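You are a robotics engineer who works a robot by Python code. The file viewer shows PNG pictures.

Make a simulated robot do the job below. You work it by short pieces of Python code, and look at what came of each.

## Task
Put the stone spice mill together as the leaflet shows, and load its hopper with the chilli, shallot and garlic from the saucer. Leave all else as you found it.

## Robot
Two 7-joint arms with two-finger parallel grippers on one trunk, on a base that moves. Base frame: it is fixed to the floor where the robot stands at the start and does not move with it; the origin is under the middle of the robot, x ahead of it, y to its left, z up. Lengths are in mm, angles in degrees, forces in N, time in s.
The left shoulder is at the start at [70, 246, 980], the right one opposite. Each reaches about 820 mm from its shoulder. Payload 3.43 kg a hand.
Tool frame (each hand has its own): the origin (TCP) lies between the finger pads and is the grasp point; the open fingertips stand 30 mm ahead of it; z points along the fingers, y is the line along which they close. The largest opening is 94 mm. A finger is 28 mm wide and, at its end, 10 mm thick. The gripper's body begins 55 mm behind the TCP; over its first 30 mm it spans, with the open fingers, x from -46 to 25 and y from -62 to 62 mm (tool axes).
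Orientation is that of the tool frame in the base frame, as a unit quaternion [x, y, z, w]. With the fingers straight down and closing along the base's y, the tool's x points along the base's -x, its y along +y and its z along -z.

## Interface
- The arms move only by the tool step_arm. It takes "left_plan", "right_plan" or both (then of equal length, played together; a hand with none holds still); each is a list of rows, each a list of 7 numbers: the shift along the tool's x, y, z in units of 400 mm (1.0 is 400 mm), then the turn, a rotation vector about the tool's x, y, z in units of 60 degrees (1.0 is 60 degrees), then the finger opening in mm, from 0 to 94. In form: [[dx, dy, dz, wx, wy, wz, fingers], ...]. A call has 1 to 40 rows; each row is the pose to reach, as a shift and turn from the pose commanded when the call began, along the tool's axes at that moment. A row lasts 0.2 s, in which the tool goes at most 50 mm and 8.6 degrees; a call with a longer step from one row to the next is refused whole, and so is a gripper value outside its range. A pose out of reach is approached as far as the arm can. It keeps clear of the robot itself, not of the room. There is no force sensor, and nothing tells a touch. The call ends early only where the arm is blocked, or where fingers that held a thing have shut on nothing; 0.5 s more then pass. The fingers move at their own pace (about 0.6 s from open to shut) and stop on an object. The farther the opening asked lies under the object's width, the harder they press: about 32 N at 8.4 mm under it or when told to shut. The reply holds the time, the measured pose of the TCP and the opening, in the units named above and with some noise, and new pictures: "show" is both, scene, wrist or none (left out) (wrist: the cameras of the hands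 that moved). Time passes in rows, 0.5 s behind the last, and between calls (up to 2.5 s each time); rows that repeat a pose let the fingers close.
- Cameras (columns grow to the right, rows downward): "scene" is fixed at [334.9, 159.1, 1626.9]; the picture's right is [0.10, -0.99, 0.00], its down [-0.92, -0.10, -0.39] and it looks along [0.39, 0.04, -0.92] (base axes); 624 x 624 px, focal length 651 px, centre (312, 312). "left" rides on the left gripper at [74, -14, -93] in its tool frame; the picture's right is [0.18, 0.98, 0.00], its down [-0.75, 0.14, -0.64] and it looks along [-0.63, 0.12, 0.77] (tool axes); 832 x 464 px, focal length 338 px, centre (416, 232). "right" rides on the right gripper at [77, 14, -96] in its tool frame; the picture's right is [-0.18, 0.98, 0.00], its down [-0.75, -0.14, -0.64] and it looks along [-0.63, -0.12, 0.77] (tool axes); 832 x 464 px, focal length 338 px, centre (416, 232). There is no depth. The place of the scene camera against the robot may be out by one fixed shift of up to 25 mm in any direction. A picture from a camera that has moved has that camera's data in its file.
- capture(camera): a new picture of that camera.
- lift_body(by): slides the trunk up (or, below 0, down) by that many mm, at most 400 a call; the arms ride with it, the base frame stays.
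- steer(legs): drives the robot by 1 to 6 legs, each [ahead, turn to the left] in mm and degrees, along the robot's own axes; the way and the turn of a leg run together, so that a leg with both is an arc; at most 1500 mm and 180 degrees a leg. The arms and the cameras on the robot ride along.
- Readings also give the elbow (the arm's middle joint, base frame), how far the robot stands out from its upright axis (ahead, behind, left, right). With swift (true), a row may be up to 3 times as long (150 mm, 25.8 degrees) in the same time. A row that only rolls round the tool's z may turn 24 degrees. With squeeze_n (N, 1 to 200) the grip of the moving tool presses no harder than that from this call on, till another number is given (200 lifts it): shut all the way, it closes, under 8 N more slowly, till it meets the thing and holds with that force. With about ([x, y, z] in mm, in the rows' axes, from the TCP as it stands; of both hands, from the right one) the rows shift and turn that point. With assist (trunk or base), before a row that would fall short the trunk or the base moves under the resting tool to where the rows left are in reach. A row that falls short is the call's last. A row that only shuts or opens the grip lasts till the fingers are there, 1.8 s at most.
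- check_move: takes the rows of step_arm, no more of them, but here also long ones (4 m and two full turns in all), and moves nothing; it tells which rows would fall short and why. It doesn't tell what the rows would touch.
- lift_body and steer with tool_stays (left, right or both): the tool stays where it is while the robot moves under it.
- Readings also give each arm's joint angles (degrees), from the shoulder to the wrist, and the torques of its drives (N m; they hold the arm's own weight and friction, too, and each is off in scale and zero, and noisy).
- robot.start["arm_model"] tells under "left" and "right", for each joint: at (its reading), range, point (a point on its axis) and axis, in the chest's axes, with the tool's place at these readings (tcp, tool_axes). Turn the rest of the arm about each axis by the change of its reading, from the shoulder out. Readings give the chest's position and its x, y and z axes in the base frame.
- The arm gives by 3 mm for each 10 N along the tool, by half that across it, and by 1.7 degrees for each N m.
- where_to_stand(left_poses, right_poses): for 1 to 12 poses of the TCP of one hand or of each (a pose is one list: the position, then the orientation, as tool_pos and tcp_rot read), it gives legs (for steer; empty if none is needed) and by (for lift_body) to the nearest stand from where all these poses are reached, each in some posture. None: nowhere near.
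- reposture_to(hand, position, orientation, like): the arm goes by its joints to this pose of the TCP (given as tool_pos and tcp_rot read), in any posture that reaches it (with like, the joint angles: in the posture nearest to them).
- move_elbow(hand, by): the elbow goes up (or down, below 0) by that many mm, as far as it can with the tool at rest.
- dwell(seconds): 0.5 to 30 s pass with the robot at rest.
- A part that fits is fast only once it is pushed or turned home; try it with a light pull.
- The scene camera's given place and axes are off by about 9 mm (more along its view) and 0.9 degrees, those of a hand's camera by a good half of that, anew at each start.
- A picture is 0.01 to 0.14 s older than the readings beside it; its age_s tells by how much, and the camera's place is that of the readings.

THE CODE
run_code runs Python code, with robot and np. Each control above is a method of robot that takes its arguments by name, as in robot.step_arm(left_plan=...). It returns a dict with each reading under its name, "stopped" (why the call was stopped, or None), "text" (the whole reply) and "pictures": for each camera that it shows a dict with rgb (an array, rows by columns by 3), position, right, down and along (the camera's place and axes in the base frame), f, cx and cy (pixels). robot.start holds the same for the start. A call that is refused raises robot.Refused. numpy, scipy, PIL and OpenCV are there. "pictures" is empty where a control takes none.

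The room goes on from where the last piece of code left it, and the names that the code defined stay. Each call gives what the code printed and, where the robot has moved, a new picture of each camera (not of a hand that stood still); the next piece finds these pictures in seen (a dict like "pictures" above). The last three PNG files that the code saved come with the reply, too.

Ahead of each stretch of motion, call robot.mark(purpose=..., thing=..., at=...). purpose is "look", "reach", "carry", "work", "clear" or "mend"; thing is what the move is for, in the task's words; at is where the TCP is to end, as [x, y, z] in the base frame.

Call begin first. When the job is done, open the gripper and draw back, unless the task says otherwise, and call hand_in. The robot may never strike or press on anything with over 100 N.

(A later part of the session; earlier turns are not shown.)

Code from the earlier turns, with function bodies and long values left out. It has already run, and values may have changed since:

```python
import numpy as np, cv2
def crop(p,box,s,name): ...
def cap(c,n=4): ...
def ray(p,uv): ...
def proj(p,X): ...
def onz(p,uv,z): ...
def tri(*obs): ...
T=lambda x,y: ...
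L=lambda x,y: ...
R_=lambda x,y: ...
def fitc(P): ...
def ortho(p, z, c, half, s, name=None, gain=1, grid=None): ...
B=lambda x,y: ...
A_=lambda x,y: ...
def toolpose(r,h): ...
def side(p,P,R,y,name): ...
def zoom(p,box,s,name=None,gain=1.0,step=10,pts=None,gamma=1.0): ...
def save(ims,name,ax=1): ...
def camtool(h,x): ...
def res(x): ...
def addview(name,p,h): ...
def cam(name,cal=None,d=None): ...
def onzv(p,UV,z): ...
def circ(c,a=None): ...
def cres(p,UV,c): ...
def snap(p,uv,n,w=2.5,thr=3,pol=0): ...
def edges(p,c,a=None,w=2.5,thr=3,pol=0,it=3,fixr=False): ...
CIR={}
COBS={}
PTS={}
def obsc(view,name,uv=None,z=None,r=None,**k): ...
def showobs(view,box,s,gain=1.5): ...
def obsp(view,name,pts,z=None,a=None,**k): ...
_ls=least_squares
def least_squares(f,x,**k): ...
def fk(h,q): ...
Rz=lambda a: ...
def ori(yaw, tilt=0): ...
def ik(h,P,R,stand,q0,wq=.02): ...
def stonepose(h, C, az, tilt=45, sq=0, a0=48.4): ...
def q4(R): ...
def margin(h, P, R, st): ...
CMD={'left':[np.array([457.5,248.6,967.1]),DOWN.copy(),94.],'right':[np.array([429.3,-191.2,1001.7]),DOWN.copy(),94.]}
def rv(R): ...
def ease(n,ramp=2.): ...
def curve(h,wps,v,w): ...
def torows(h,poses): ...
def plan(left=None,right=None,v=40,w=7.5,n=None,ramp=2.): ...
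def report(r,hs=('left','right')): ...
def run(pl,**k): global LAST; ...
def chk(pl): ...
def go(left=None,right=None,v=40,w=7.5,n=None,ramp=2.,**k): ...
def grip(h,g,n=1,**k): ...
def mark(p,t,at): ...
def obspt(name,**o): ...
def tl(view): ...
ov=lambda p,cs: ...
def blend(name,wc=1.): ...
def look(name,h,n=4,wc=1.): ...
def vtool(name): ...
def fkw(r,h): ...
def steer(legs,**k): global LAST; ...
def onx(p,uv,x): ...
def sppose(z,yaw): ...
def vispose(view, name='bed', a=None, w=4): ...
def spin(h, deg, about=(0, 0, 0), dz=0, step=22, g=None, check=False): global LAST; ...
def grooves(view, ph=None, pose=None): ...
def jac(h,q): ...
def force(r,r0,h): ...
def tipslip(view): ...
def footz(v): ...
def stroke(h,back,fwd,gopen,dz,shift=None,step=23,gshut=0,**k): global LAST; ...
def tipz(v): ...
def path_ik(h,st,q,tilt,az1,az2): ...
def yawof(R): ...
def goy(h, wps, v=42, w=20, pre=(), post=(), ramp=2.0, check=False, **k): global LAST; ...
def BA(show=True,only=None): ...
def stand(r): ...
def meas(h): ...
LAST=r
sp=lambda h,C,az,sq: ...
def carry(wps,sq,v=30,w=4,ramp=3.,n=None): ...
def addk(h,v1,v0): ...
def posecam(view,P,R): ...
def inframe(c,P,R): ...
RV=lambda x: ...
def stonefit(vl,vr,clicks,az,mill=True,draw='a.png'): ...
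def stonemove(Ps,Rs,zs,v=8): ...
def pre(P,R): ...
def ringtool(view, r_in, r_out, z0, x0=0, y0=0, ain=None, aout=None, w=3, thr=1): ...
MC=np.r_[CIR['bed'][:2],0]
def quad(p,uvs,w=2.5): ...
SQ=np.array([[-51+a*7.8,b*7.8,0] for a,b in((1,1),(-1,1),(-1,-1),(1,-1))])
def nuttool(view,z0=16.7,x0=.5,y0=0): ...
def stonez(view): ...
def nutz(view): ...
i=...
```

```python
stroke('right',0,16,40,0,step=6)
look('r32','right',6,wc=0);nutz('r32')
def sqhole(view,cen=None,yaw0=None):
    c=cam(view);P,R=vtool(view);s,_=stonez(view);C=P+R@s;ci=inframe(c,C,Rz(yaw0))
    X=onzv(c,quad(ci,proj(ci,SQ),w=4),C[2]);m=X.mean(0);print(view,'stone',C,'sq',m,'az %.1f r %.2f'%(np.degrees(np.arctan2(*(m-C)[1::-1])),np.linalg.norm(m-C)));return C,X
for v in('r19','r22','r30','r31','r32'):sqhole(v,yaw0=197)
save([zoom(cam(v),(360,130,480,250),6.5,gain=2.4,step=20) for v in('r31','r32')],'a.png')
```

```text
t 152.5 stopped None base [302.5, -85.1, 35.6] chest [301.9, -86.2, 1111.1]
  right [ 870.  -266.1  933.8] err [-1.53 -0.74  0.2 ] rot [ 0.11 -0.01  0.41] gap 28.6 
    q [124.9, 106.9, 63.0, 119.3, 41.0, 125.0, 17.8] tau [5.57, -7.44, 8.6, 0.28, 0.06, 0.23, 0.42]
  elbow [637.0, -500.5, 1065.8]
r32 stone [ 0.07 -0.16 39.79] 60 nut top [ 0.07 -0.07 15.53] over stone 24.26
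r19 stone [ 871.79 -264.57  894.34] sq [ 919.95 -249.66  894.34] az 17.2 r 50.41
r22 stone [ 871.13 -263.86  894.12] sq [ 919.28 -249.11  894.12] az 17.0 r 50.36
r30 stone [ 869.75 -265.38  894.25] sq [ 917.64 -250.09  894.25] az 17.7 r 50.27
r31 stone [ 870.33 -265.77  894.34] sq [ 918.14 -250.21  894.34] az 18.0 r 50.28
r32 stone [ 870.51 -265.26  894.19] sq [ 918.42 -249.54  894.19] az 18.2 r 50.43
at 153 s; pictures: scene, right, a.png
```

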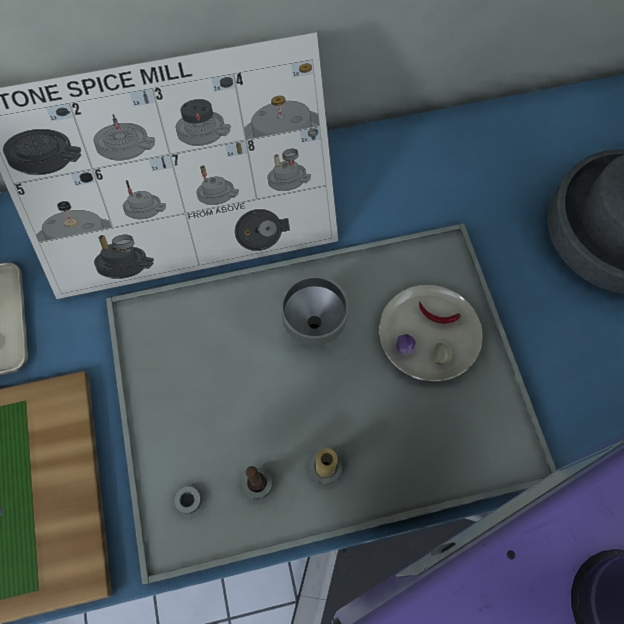

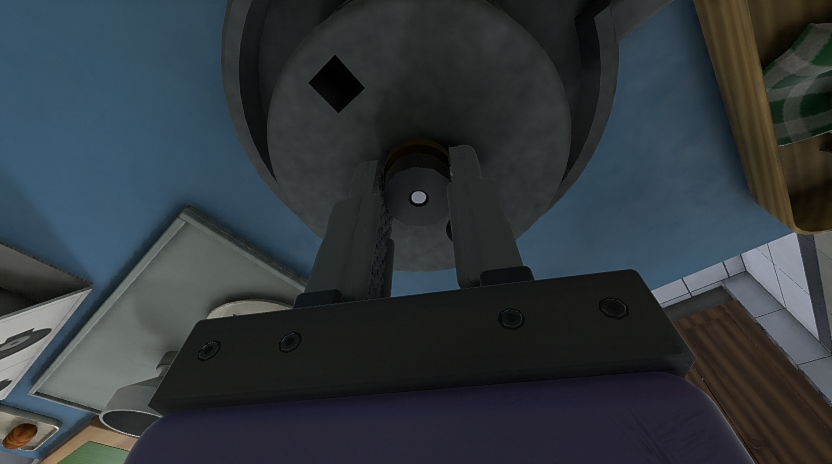

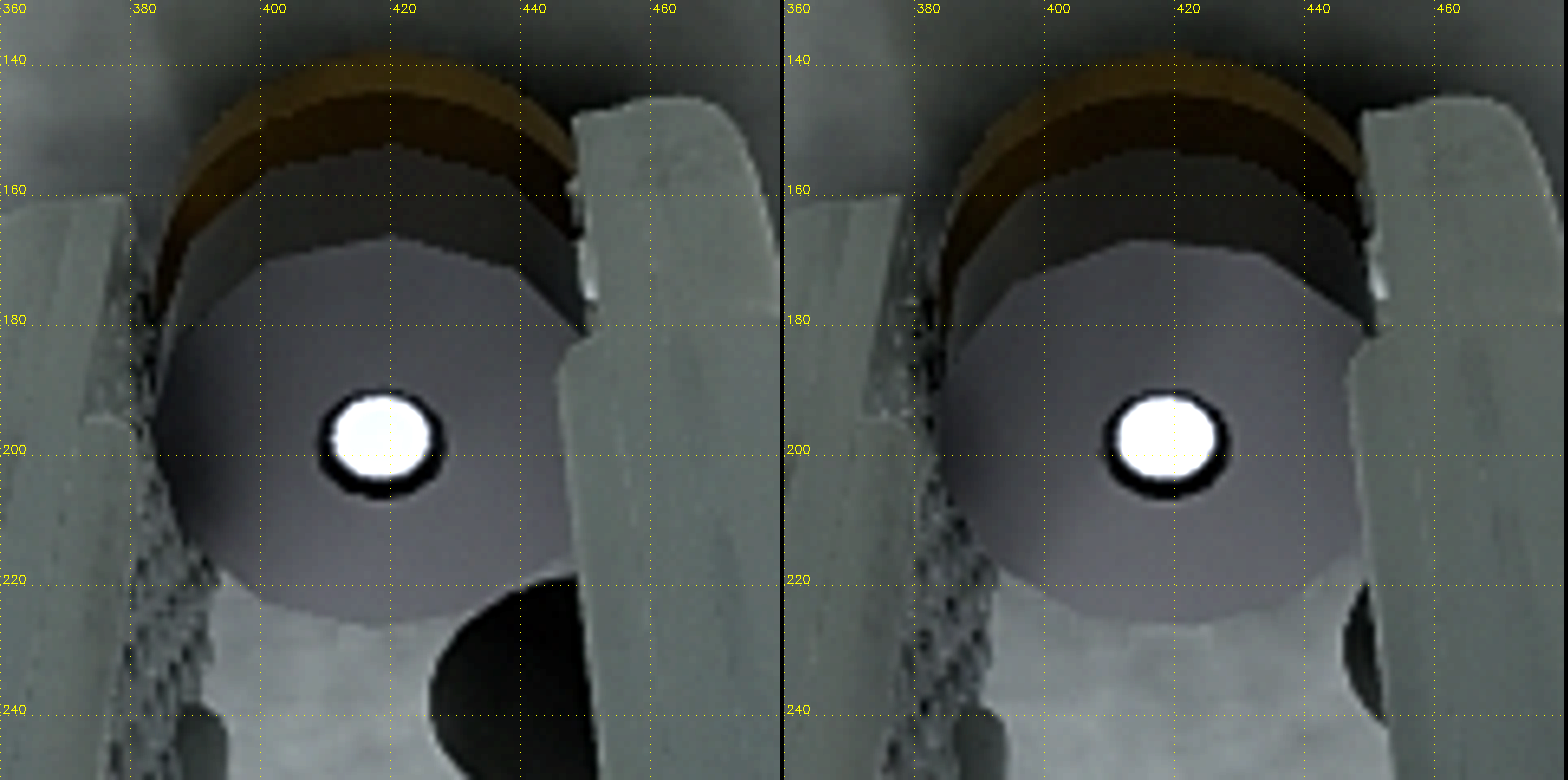

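```python
rb=LAST
go(right=[(CMD['right'][0]+[0,0,3.5],None,0)],n=2);print(force(LAST,rb,'right'));look('r33','right',4,wc=0);nutz('r33')
PG=CIR['h_peg'][:3].copy();print(CIR['h_peg'],PTS['peg_top'])
def around(v,X,half,s,gain=1.,pts=None,gamma=.6):
    c=cam(v);u=proj(c,X);return zoom(c,(u[0]-half,u[1]-half,u[0]+half,u[1]+half),s,gain=gain,step=10,pts=pts,gamma=gamma)
save([np.hstack([around('l0',PG,30,12,1.4)[:700,:700],around('l1',PG,40,9,1.4)[:700,:700]]),np.hstack([around('l2',PG,45,8,1.4)[:700,:700],around('r17',PG,60,6,1.4)[:700,:700]])],'a.png',0)
```

```text
t 153.2 stopped None base [302.4, -85.1, 35.6] chest [303.8, -86.2, 1110.2]
  right [ 870.1 -266.2  933.8] err [-1.43 -0.84 -3.3 ] rot [0.13 0.1  0.29] gap 28.6 
    q [124.9, 106.9, 63.1, 119.3, 41.0, 125.2, 17.7] tau [7.07, -7.15, 11.79, -0.3, -0.7, -0.14, 0.25]
[ 0.04 -5.61  8.59]
r33 stone [ 0.1  -0.19 39.82] 61 nut top [ 0.1  -0.05 15.44] over stone 24.37
[446.72 226.78 799.38  18.89] [446.16 226.81 889.87]
at 153 s; pictures: scene, a.png
```

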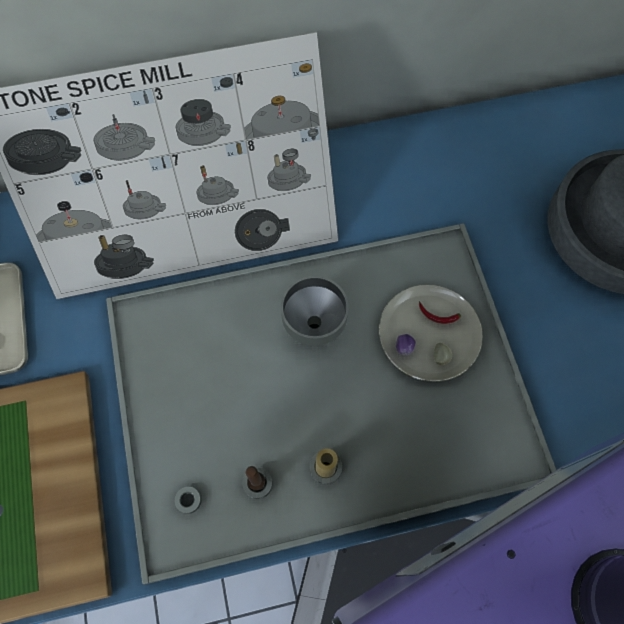

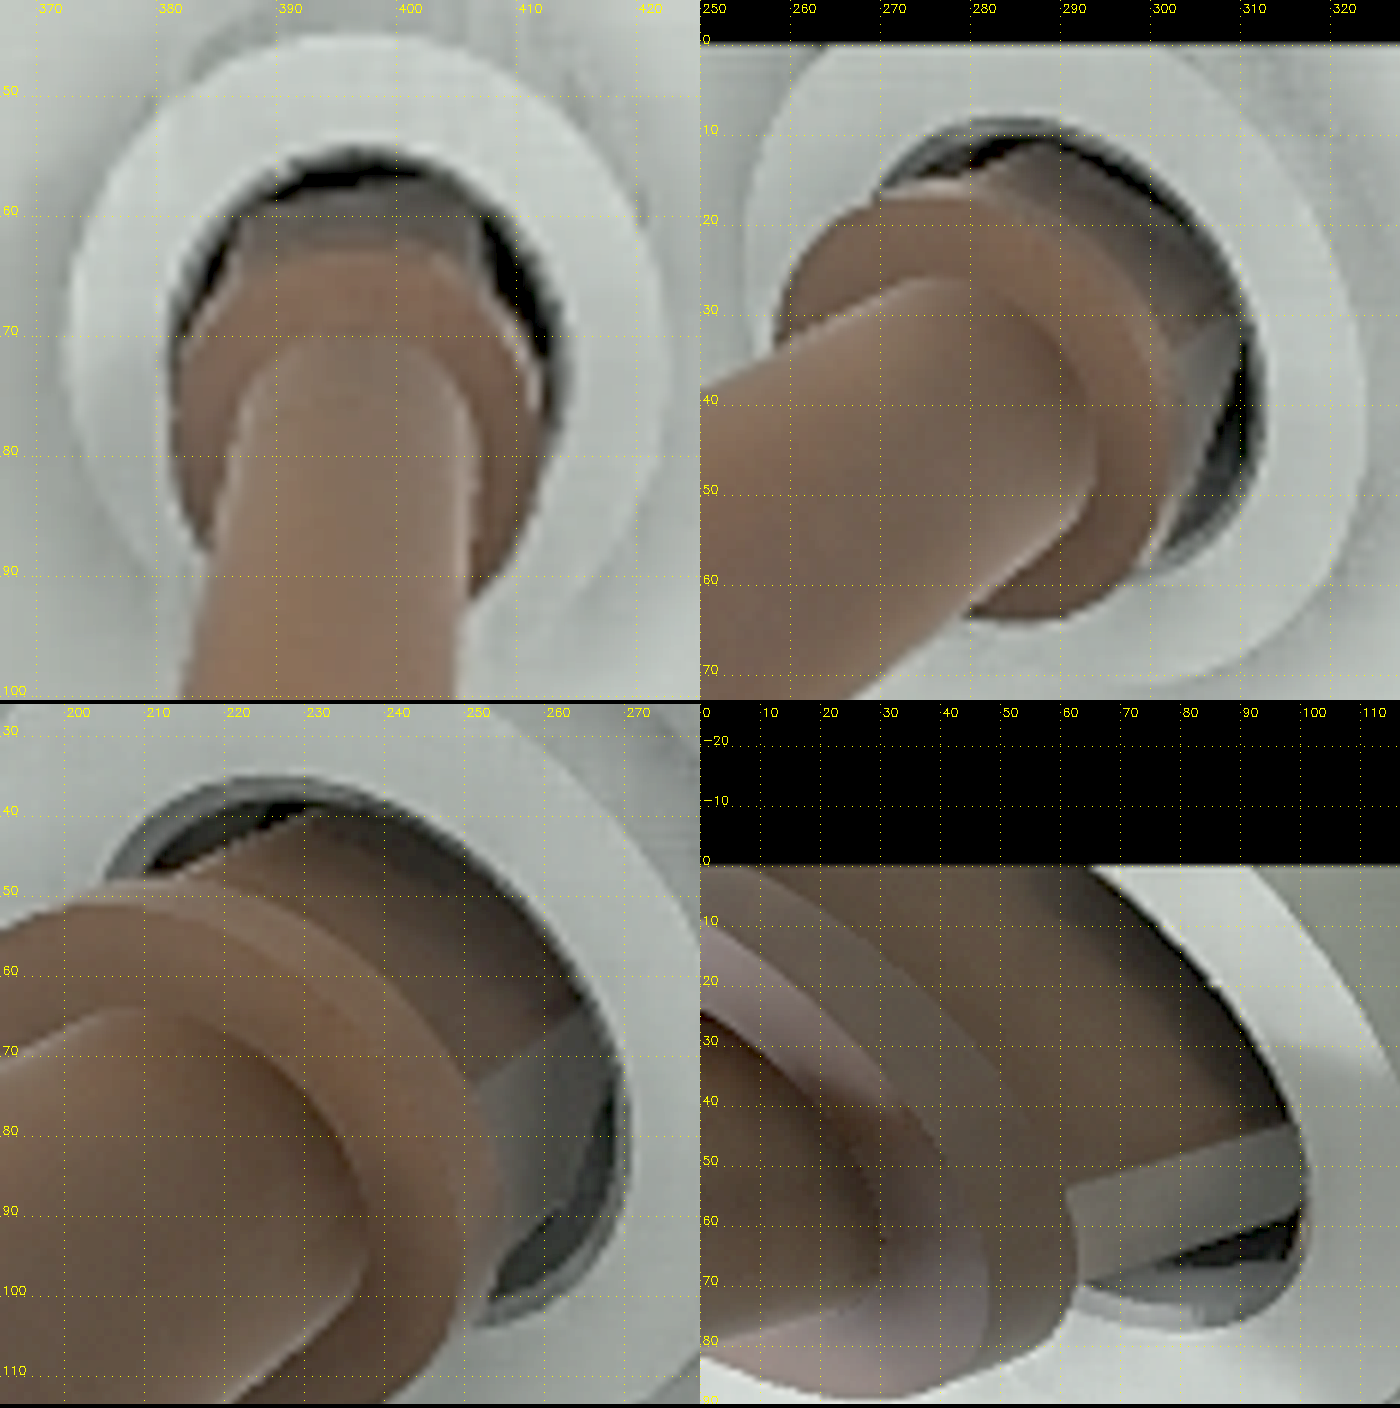

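```python
eo=[('l2',(251,73.5)),('l2',(265,64)),('l2',(215,47.5)),('l2',(230,39.7)),('r17',(61,53.3)),('r17',(98,42.5)),('r17',(64,69.5)),('r17',(100,57.5)),('l0',(386.8,62)),('l0',(406.7,60)),('l1',(288,10.5)),('l1',(307,30.5))]
def f(x):
    C=x[:2]+np.array([[np.cos(a),np.sin(a)] for a in np.radians(x[2]+45+90*np.arange(4))])*x[3]*2**.5;o_=[]
    for v,uv in eo:
        o,d=ray(cam(v),uv);n=np.array([d[1],-d[0]])/np.hypot(*d[:2]);e=(C-o[:2])@n+(x[4] if v=='r17' else 0);o_.append(e[np.argmin(abs(e))])
    return np.r_[o_,x[4]*.2]
q=_ls(f,[446.7,226.8,19,7.4,0]);print(q.x,q.fun);PY=q.x[2]
print('foot edge',onz(cam('l0'),(387,59.3),786.8),onz(cam('l0'),(406,56.5),786.8))
obsp('l1','collar',[(260,24),(274,17),(290,21),(300,34),(301,50),(295,61),(283,63.5)],z=812,thr=.3);obsp('l2','collar',[(193,53),(207,51),(230,59),(245,77),(249,95),(243,111)],thr=.3)
def circ3(name,vs):
    q=_ls(lambda x:np.concatenate([cres(cam(v),COBS[v,name],x) for v in vs]),CIR[name],loss='cauchy',f_scale=.4);CIR[name]=q.x;print(name,q.x,np.std(q.fun))
circ3('collar',['l1','l2'])
print('yaw now',yawof(CMD['right'][1]))
P=CMD['right'][0].copy()
goy('right',[(P+[0,0,36],5,42),([760,-40,985],45,42),([560,170,975],100,40),([446.7,226.8,950],121,36)],pre=[(P+[0,0,-3],0,0),(P+[0,0,-3],0,42)],w=8,post=[(np.array([446.7,226.8,875]),121,30)],check=True)
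```

```text
[445.78 227.17  18.1    7.38  -0.21] [-0.1   0.11  0.24  0.04  0.06 -0.02 -0.01 -0.02 -0.17  0.14 -0.09 -0.16 -0.04]
foot edge [441.67 217.23 786.8 ] [437.15 231.34 786.8 ]
l1 collar 26 [448.81 226.25 812.    11.39] rms 0.29
l2 collar 34 [450.23 226.01 812.    11.6 ] rms 0.18
collar [446.64 226.8  817.79  11.07] 0.2510687895763882
yaw now 168.00000000000003
23 rows: every row is in reach
at 153 s; pictures: scene
```

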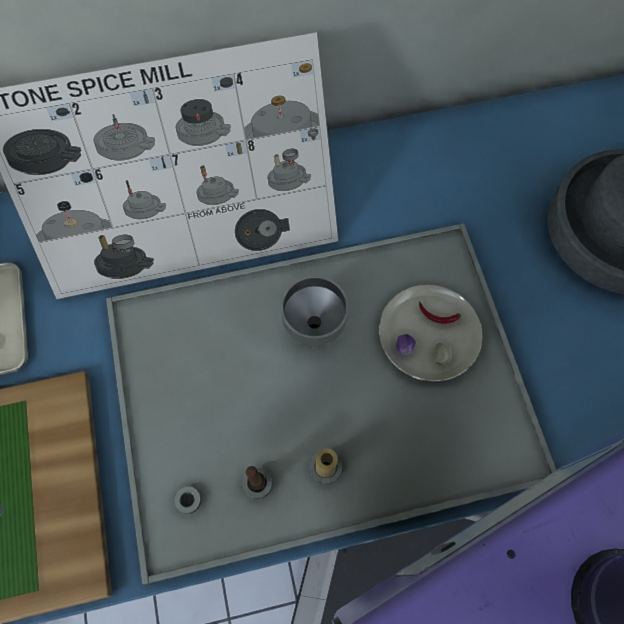

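```python
P=CMD['right'][0].copy()
mark('clear','nut',P+[0,0,36])
run({'right':[(P+[0,0,-3.3],CMD['right'][1],0.),(P+[0,0,-3.3],CMD['right'][1],42.)]})
mark('reach','handle peg',[446.6,226.8,865])
goy('right',[(P+[0,0,36],2,42),([760,-40,980],12,42),([560,170,970],25,38),([447.4,227.8,942],30,32)],w=8)
look('r34','right',6);c=cam('r34');P,R=vtool('r34');print(P-CMD['right'][0])
obsc('r34','h_peg',a=np.arange(-90,130,6),pol=-1,thr=.5,w=3);print(CIR['h_peg'])
sqp=lambda C,yaw,hw,z:np.vstack([np.array([C[0],C[1],z])+(np.c_[np.full(7,hw),np.linspace(-hw,hw,7),np.zeros(7)])@Rz(yaw+90*k).T for k in range(4)])
save([zoom(c,(360,50,480,200),8,gain=1.4,gamma=.6,step=20,pts=[proj(c,sqp([446.6,226.8],PY,7.5,786.8))]+ov(c,[CIR['collar'],[446.6,226.8,889.9,5.5],CIR['h_peg']]))],'a.png')
```

```text
t 154.4 stopped None base [302.4, -85.1, 35.6] chest [301.7, -85.6, 1109.9]
  right [ 871.7 -267.6  932.7] err [ 0.17 -2.24 -1.1 ] rot [ 0.25  0.2  -0.17] gap 42.0 
    q [124.9, 107.0, 62.9, 119.0, 41.0, 125.1, 18.1] tau [4.52, -6.7, 7.98, 0.76, 0.09, 0.0, 0.08]
20 rows: every row is in reach
t 158.9 stopped None base [302.5, -85.1, 35.6] chest [301.7, -85.4, 1110.3]
  right [447.5 225.9 941.3] err [ 0.1 -1.9 -0.7] rot [-0.17 -0.38 -0.17] gap 33.0 
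    q [106.0, -11.3, 83.2, 92.7, 76.2, 95.9, 90.8] tau [10.76, 2.89, 8.64, -2.13, 0.03, -0.09, 0.16]
  elbow [666.7, -19.0, 1183.6]
[ 0.42 -1.02 -0.48]
r34 h_peg 34 [445.72 227.46 799.38  18.83] rms 0.17
[446.72 226.78 799.38  18.89]
at 159 s; pictures: scene, right, a.png
```

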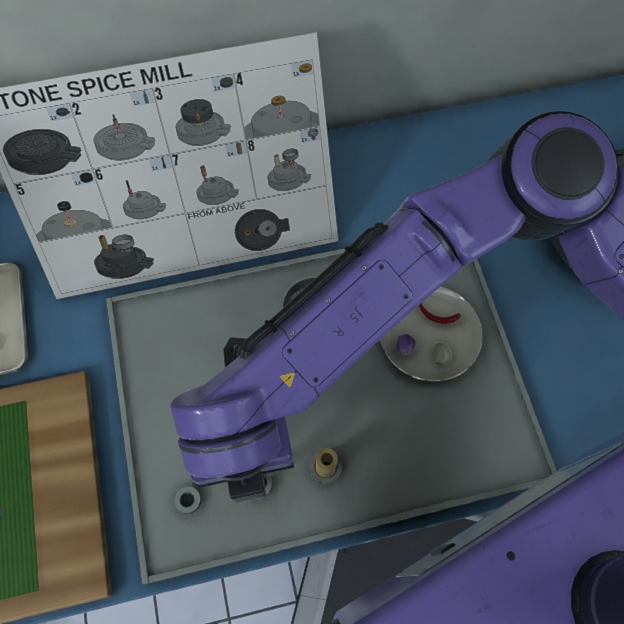

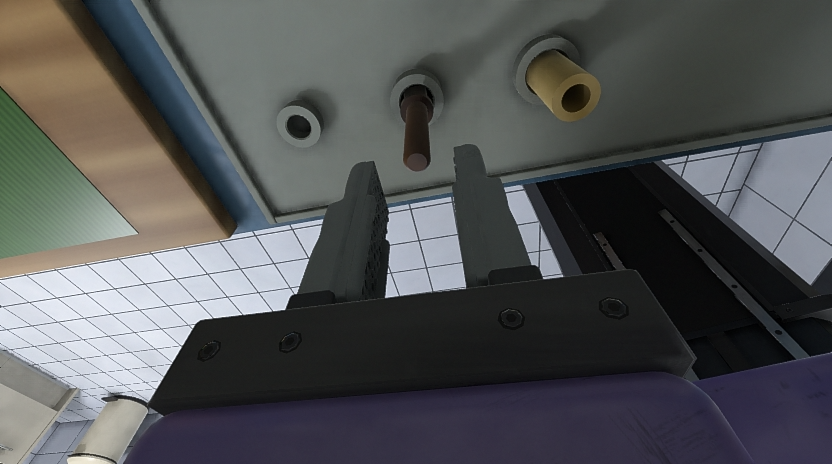

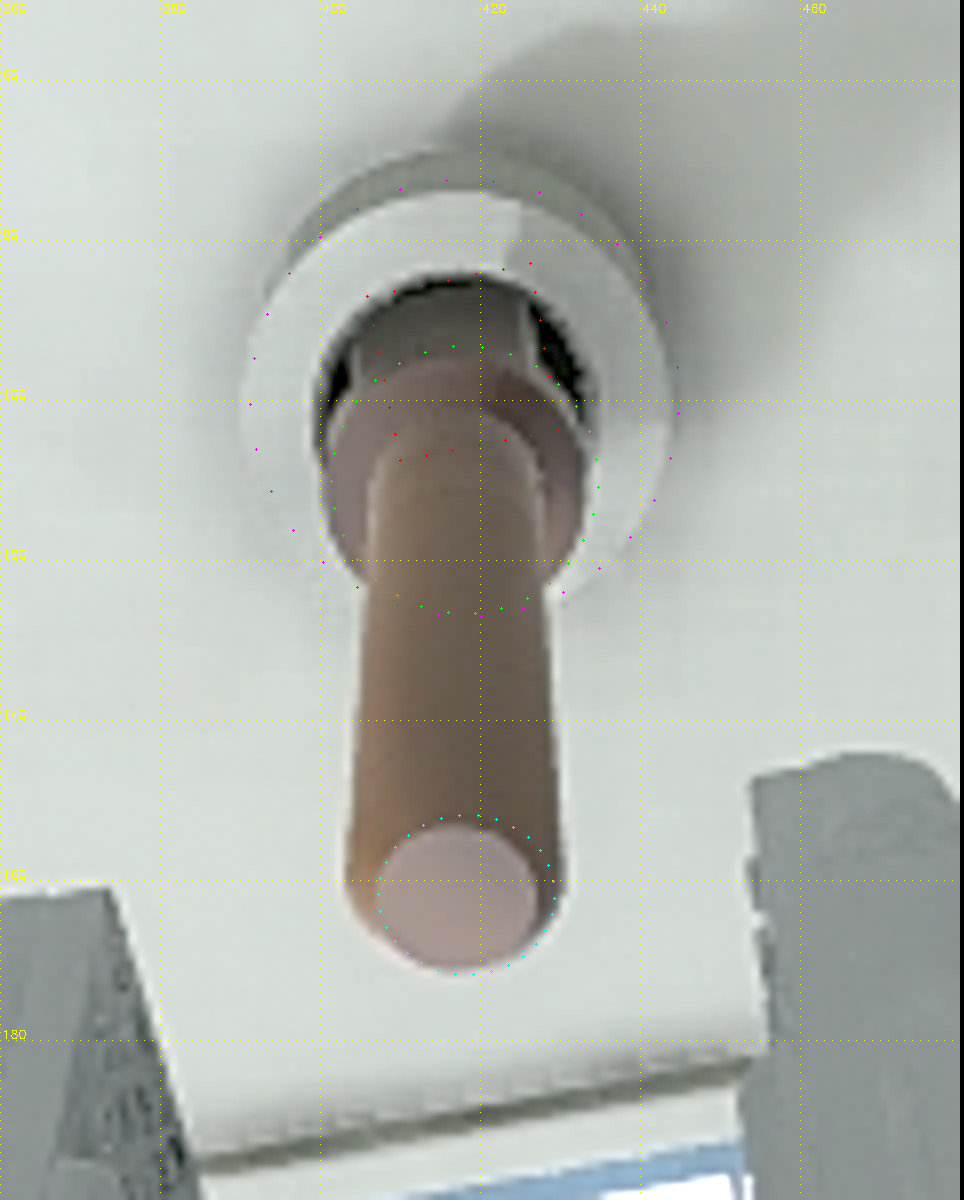

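```python
go(right=[([445.9,228.4,866],None,26)],v=25)
look('r35','right',4);grip('right',0);look('r36','right',4)
HQ=np.array([919.0,-249.6,0])
if 11<LAST['right_finger_gap']<15:
    mark('carry','handle peg',HQ+[0,0,947])
    P=CMD['right'][0].copy()
    pl=plan(right=[(P+[0,0,45],None,0),([520,160,985],None,0),([760,-30,1020],None,0),(HQ+[0.5,1,1015],ori(197),0)],v=42,w=8,ramp=2.5);q=chk(pl)
    print([p[0].round().tolist() for p in pl['right']])
    if 'every row' in q['text']:
        run(pl);look('r37','right',8)
        save([zoom(cam(v),(360,70,480,300),4.3,gain=1.4,gamma=.6,step=20) for v in('r35','r36','r37')],'a.png')
```

```text
t 160.4 stopped None base [302.5, -85.1, 35.6] chest [301.6, -85.3, 1110.3]
  right [445.8 227.8 867.7] err [-0.1 -0.6  1.7] rot [ 0.34  0.05 -0.28] gap 27.0 
    q [98.0, -13.1, 76.6, 91.9, 71.6, 88.5, 95.0] tau [10.77, 1.58, 8.25, -1.18, 0.01, -0.1, 0.15]
t 161.0 stopped None base [302.5, -85.1, 35.6] chest [301.6, -85.2, 1110.3]
  right [445.8 228.  867.4] err [-0.1 -0.4  1.4] rot [ 0.23  0.04 -0.28] gap 13.2 
    q [98.0, -13.1, 76.5, 91.8, 71.6, 88.5, 95.0] tau [11.31, 0.99, 8.58, -1.25, 0.11, -0.07, 0.11]
21 rows: every row is in reach
[[446.0, 228.0, 875.0], [446.0, 228.0, 900.0], [454.0, 221.0, 936.0], [477.0, 199.0, 961.0], [504.0, 174.0, 978.0], [534.0, 148.0, 989.0], [566.0, 123.0, 997.0], [598.0, 100.0, 1004.0], [631.0, 76.0, 1009.0], [664.0, 52.0, 1014.0], [696.0, 27.0, 1017.0], [728.0, 1.0, 1019.0], [757.0, -27.0, 1020.0], [785.0, -57.0, 1020.0], [812.0, -89.0, 1020.0], [837.0, -121.0, 1020.0], [861.0, -154.0, 1019.0], [883.0, -188.0, 1018.0], [904.0, -221.0, 1017.0], [916.0, -242.0, 1015.0], [920.0, -249.0, 1015.0]]
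t 165.8 stopped None base [302.5, -85.1, 35.6] chest [301.7, -85.6, 1110.3]
  right [ 918.9 -250.6 1014.7] err [-0.6 -2.  -0.3] rot [ 0.11  0.02 -0.09] gap 13.2 
    q [137.5, 93.5, 59.3, 105.3, 41.1, 135.9, -19.4] tau [6.53, -9.23, 8.35, -0.52, 0.02, 0.06, 0.04]
at 166 s; pictures: scene, right, a.png
```

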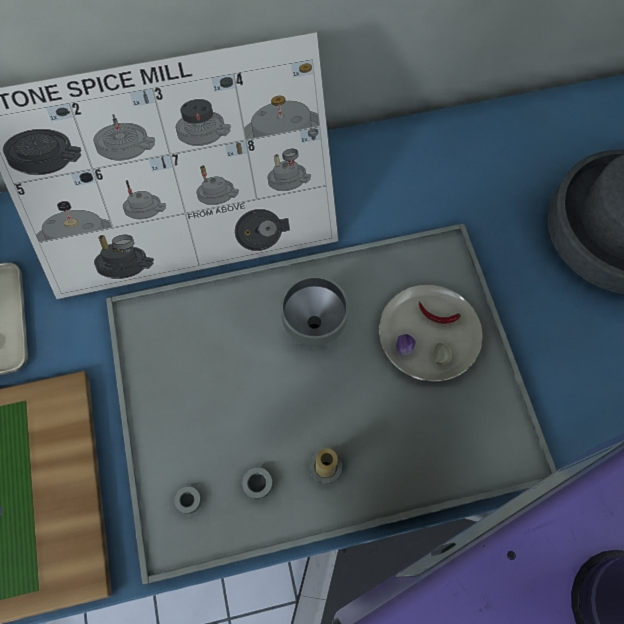

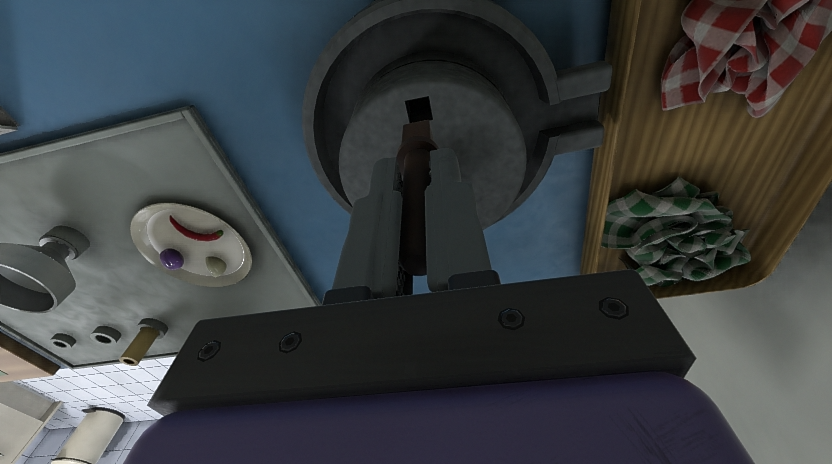

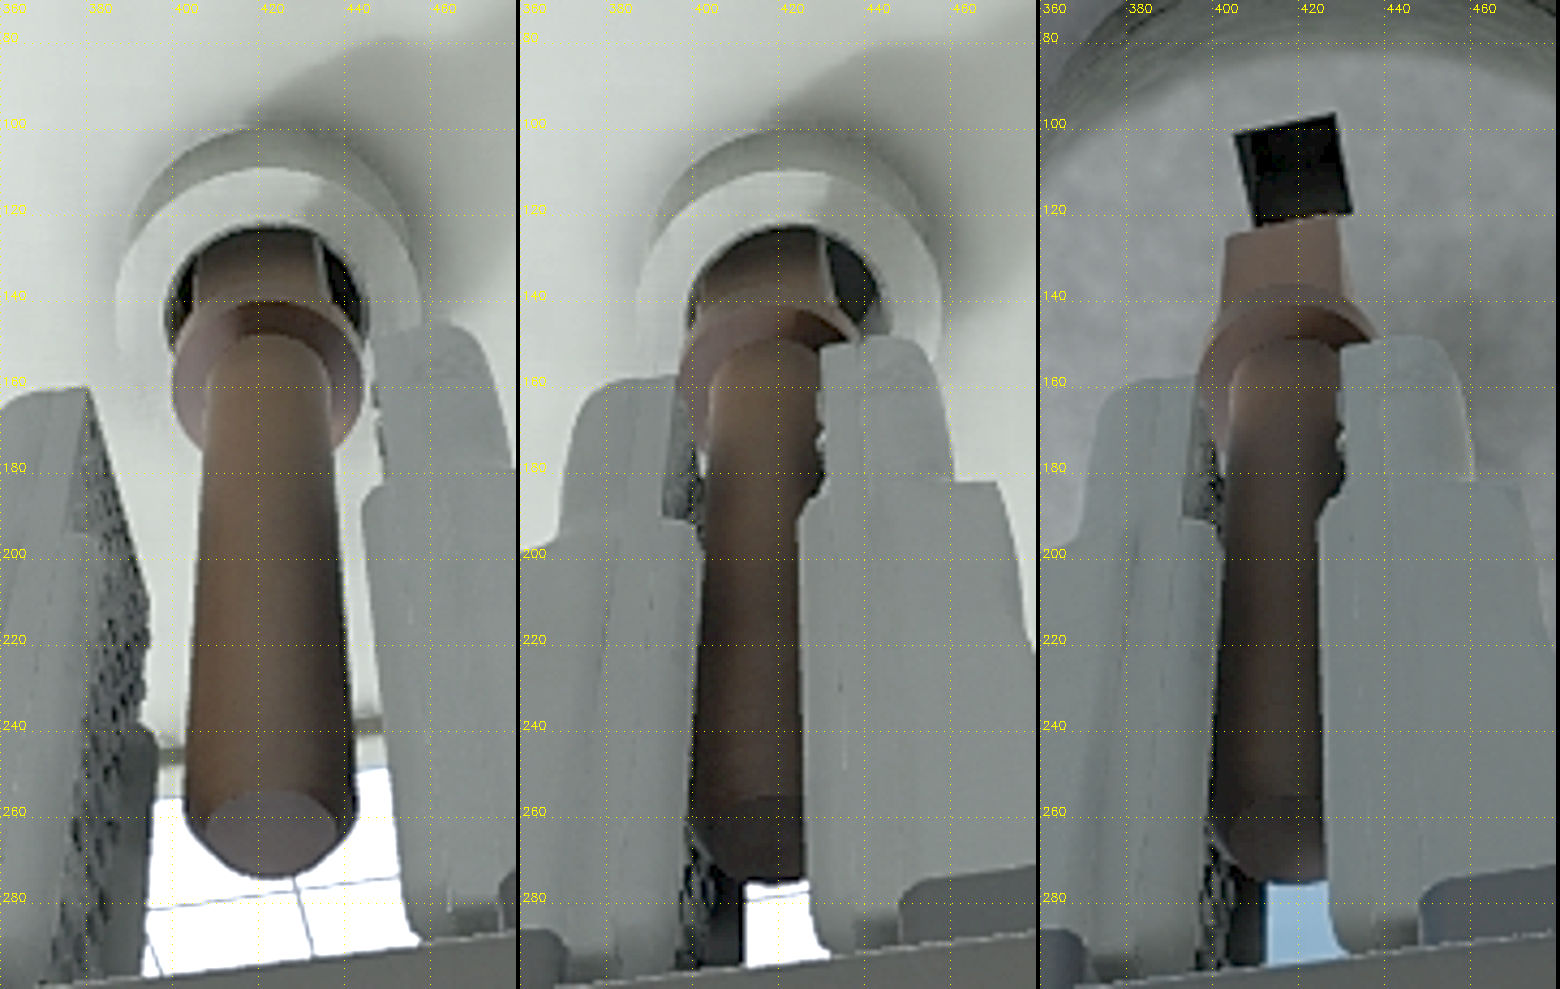

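```python
def linefit(p,a,b,w=2,n=16,pol=0,thr=.3):
    a=np.array(a,float);b=np.array(b,float);d=(b-a)/np.linalg.norm(b-a)
    return snap(p,a+(b-a)*np.linspace(0,1,n)[:,None],np.tile([d[1],-d[0]],(n,1)),w,thr,pol)
# holder seen from the grip gives the tool's height over the tray
T_=tl('r36');E,c=edges(T_,[0,2.4,67,18.89],a=np.arange(-75,70,5),pol=-1,w=3,thr=.3)
q=_ls(lambda x:cres(T_,E,np.r_[x,18.89]),c[:3]);print('holder',c,q.x,vtool('r36')[0])
T_=tl('r35');print('top',edges(T_,np.r_[onz(T_,(423,263.5),-23.2),5.],a=np.r_[np.arange(-60,61,8),np.arange(140,221,8)],thr=.2)[1],'collar',edges(T_,[0,2.4,48.9,11],a=np.r_[np.arange(-110,-50,6),np.arange(50,111,6)],thr=.3)[1])
T_=tl('r37');ZF=79.9
Eb=linefit(T_,(405,124.6),(427,120.3));El=linefit(T_,(403.2,127),(402,141));Er=linefit(T_,(429.3,122),(431.5,137))
X=onzv(T_,Eb,ZF);k=np.polyfit(X[:,1],X[:,0],1);print('foot edge x',k[1],'yaw',np.degrees(k[0]))
print('left',np.array([onx(T_,u,k[1]) for u in El])[::3,1:].T,'right',np.array([onx(T_,u,k[1]) for u in Er])[::3,1:].T)
def holetool(view,guess,zs):
    T_=tl(view);g=np.array(guess,float);L3=[linefit(T_,g[0]+(g[1]-g[0])*.12,g[0]+(g[1]-g[0])*.88),linefit(T_,g[0]+(g[3]-g[0])*.12,g[0]+(g[3]-g[0])*.85),linefit(T_,g[1]+(g[2]-g[1])*.12,g[1]+(g[2]-g[1])*.85)]
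    X=[onzv(T_,E,zs) for E in L3];k=np.polyfit(X[0][:,1],X[0][:,0],1);k1=np.polyfit(X[1][:,0],X[1][:,1],1);k2=np.polyfit(X[2][:,0],X[2][:,1],1)
    print('hole near edge x %.2f'%k[1],'sides y %.2f %.2f'%(k1[1],k2[1]),'yaw',np.degrees([k[0],-k1[0],-k2[0]]));return np.vstack(L3)
P,R=vtool('r37');print(P-CMD['right'][0],np.degrees(R[2,:2]))
Eh=holetool('r37',[(405,101),(428.5,96.5),(432.5,119),(410,123)],P[2]-894.2)
save([zoom(T_,(385,85,455,165),14,gain=1.4,gamma=.6,pts=[np.vstack([Eb,El,Er]),Eh])],'a.png')
```

```text
holder [-0.04  1.91 67.   18.92] [ 0.03  1.91 66.88] [445.98 228.44 866.8 ]
top [  1.29   1.45 -23.2    4.86] collar [ 0.37  1.66 48.9  10.97]
foot edge x 8.025196040070446 yaw 2.134955064487472
left [[-7.29 -7.17 -7.28 -7.33 -7.27 -7.21]
 [76.2  72.38 68.82 65.34 61.89 58.55]] right [[ 7.1   7.28  7.25  7.23  7.1   7.17]
 [76.52 72.37 68.38 64.52 60.8  57.19]]
[-0.27 -1.38 -0.2 ] [ 0.   -0.13]
hole near edge x 7.22 sides y -7.80 7.83 yaw [0.34 1.22 0.94]
at 166 s; pictures: a.png
```

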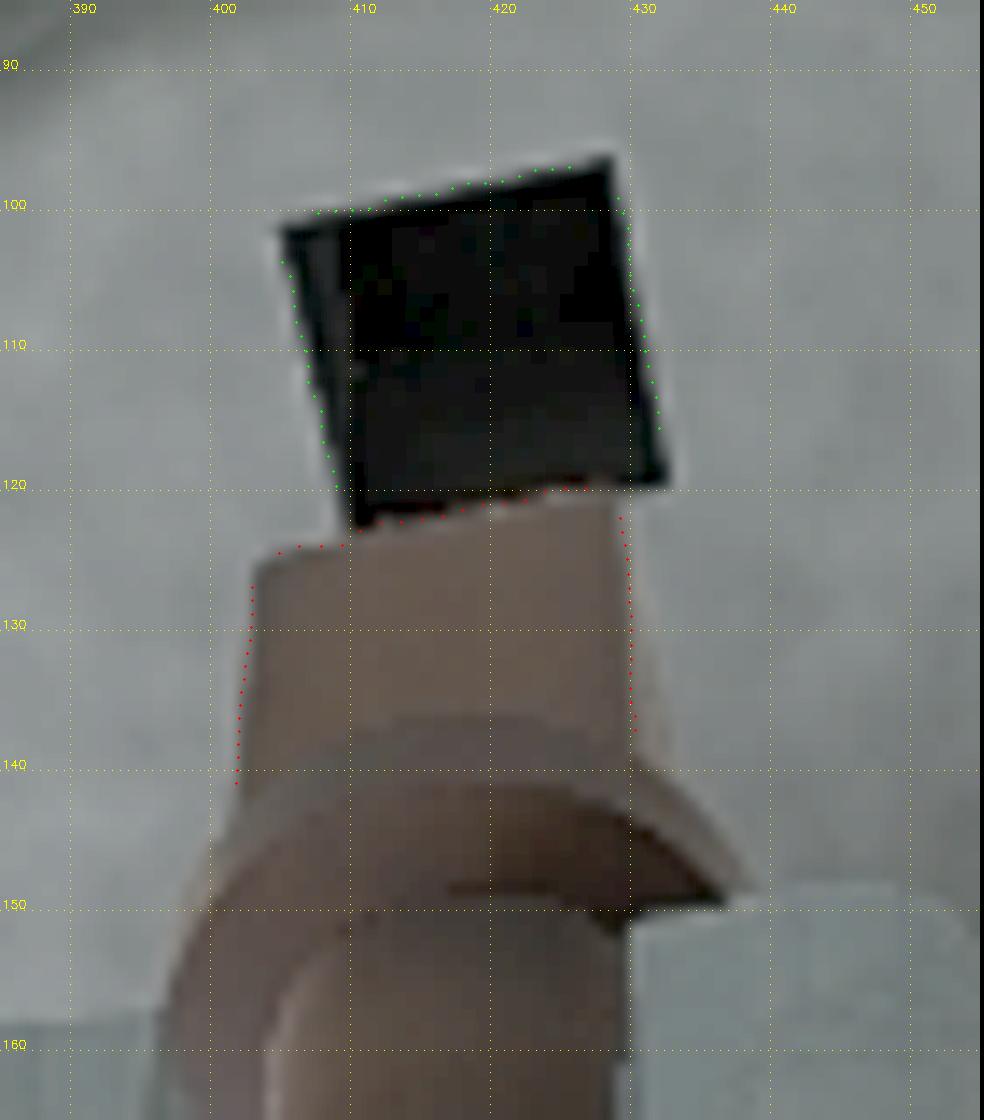

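```python
Eb=linefit(T_,(411.5,122.6),(427,119.4),n=30,pol=-1);X=onzv(T_,Eb,ZF);k=np.polyfit(X[:,1],X[:,0],1);print(len(Eb),'foot edge x',k[1],'yaw',np.degrees(k[0]))
P,R=vtool('r37');d=R@(np.array([-.6,0,P[2]-894.2])-[.5,-.05,ZF]);print(d)
go(right=[(CMD['right'][0]+d+[0,0,5],ori(196.8),0)],v=14)
look('r38','right',8);T_=tl('r38');P,R=vtool('r38');print(P,P-CMD['right'][0]);RP0=LAST
save([zoom(T_,(385,100,455,170),14,gain=1.4,gamma=.6)],'a.png')
```

```text
30 foot edge x 8.098015141103081 yaw 0.7126409909761593
[ -1.06  -0.28 -40.7 ]
t 167.1 stopped None base [302.5, -85.1, 35.6] chest [301.7, -85.6, 1110.3]
  right [ 917.9 -249.6  978.3] err [-0.54 -0.72 -1.  ] rot [0.11 0.02 0.11] gap 13.2 
    q [136.2, 95.7, 55.8, 107.2, 43.8, 128.4, -14.3] tau [7.04, -9.9, 8.12, 0.04, 0.18, -0.11, 0.16]
[ 918.03 -249.09  978.65] [-0.41 -0.21 -0.66]
at 167 s; pictures: scene, right, a.png
```

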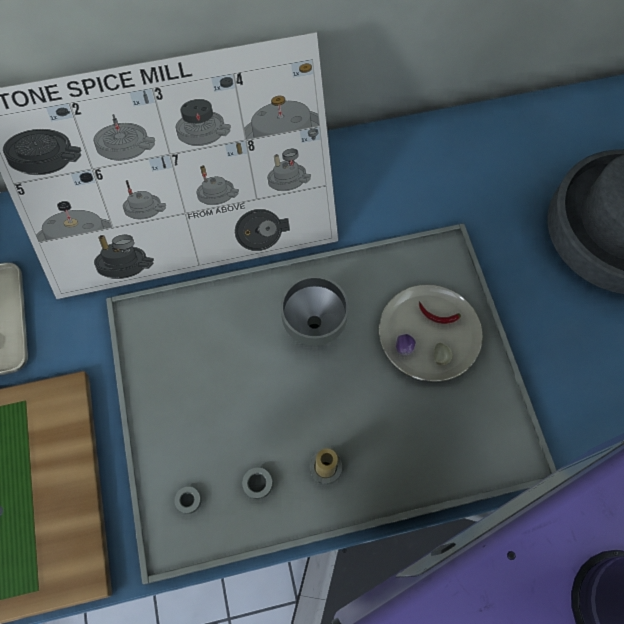

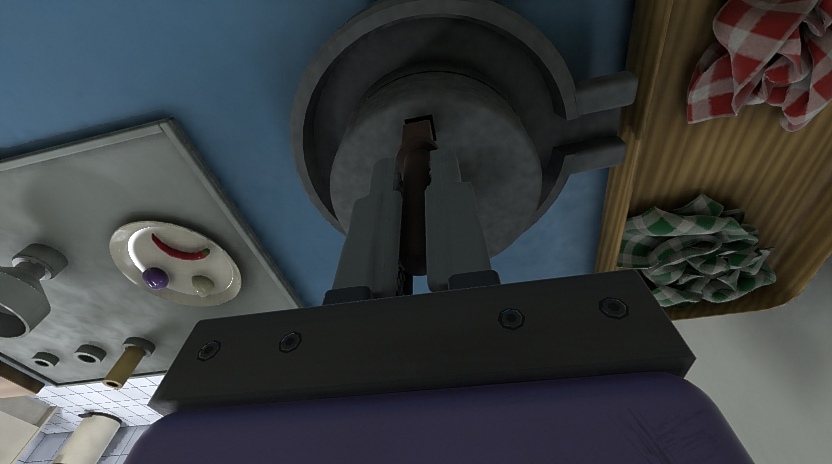

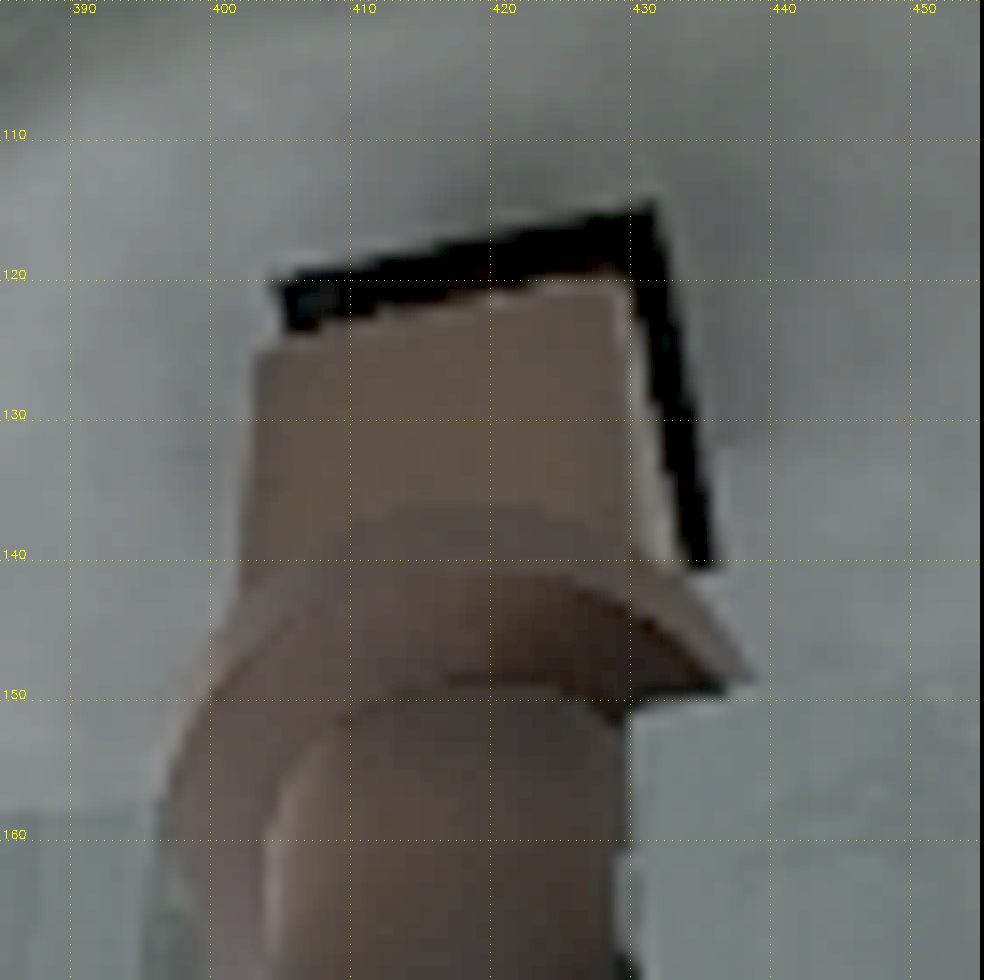

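```python
zs=P[2]-894.2
Xh=onzv(T_,np.array([(404.3,119.8),(431.9,114.2),(436.4,140.7)]),zs);Xf=onzv(T_,np.array([(403.2,124.6),(429.9,119.2)]),ZF);print(zs,Xh,Xf)
dy=Xh[:2,1].mean()-Xf[:,1].mean();dx=(Xh[:2,0].mean()-7.82)-(Xf[:,0].mean()-7.4);print(dx,dy)
assert abs(dx)<1.5 and abs(dy)<1.5
W=CMD['right'][0]+R@[dx,dy,0]
go(right=[(W+[0,0,-3],None,0),(W+[0,0,-13],None,0)],v=5)
print(force(LAST,RP0,'right'));look('r39','right',4,wc=0)
if LAST['right_tool_pos'][2]-CMD['right'][0][2]<2:
    mark('work','handle peg',W+[0,0,-31])
    go(right=[(W+[0,0,-35],None,0)],v=7);print(force(LAST,RP0,'right'))
look('r40','right',6,wc=0);print(vtool('r40')[0])
save([zoom(cam(v),(375,90,465,290),5,gain=1.4,gamma=.6,step=20) for v in('r38','r39','r40')],'a.png')
```

```text
84.44631037202612 [[ 8.68 -6.71 84.45]
 [ 8.98  8.9  84.45]
 [-6.81  9.06 84.45]] [[ 7.86 -7.35 79.9 ]
 [ 8.17  7.53 79.9 ]]
0.3934093166110717 1.0015024586015744
t 168.5 stopped None base [302.5, -85.1, 35.6] chest [301.8, -85.6, 1110.3]
  right [ 918.1 -249.9  967.7] err [-1.   -0.18  1.4 ] rot [0.11 0.02 0.11] gap 13.2 
    q [135.9, 96.4, 54.6, 107.6, 44.3, 126.2, -13.2] tau [6.63, -8.84, 8.29, 0.56, 0.13, -0.1, 0.13]
[-2.94 -2.58  0.82]
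t 169.9 stopped None base [302.4, -85.1, 35.6] chest [300.3, -85.7, 1109.9]
  right [ 917.6 -250.5  949.6] err [-1.5  -0.78  5.3 ] rot [ 0.15 -0.21 -0.  ] gap 13.2 
    q [135.3, 96.9, 52.3, 107.7, 45.6, 121.8, -10.7] tau [4.11, -8.23, 5.45, 0.78, 0.28, -0.05, 0.11]
[-2.01  0.46 -7.59]
[ 918.45 -250.04  949.14]
at 170 s; pictures: scene, right, a.png
```

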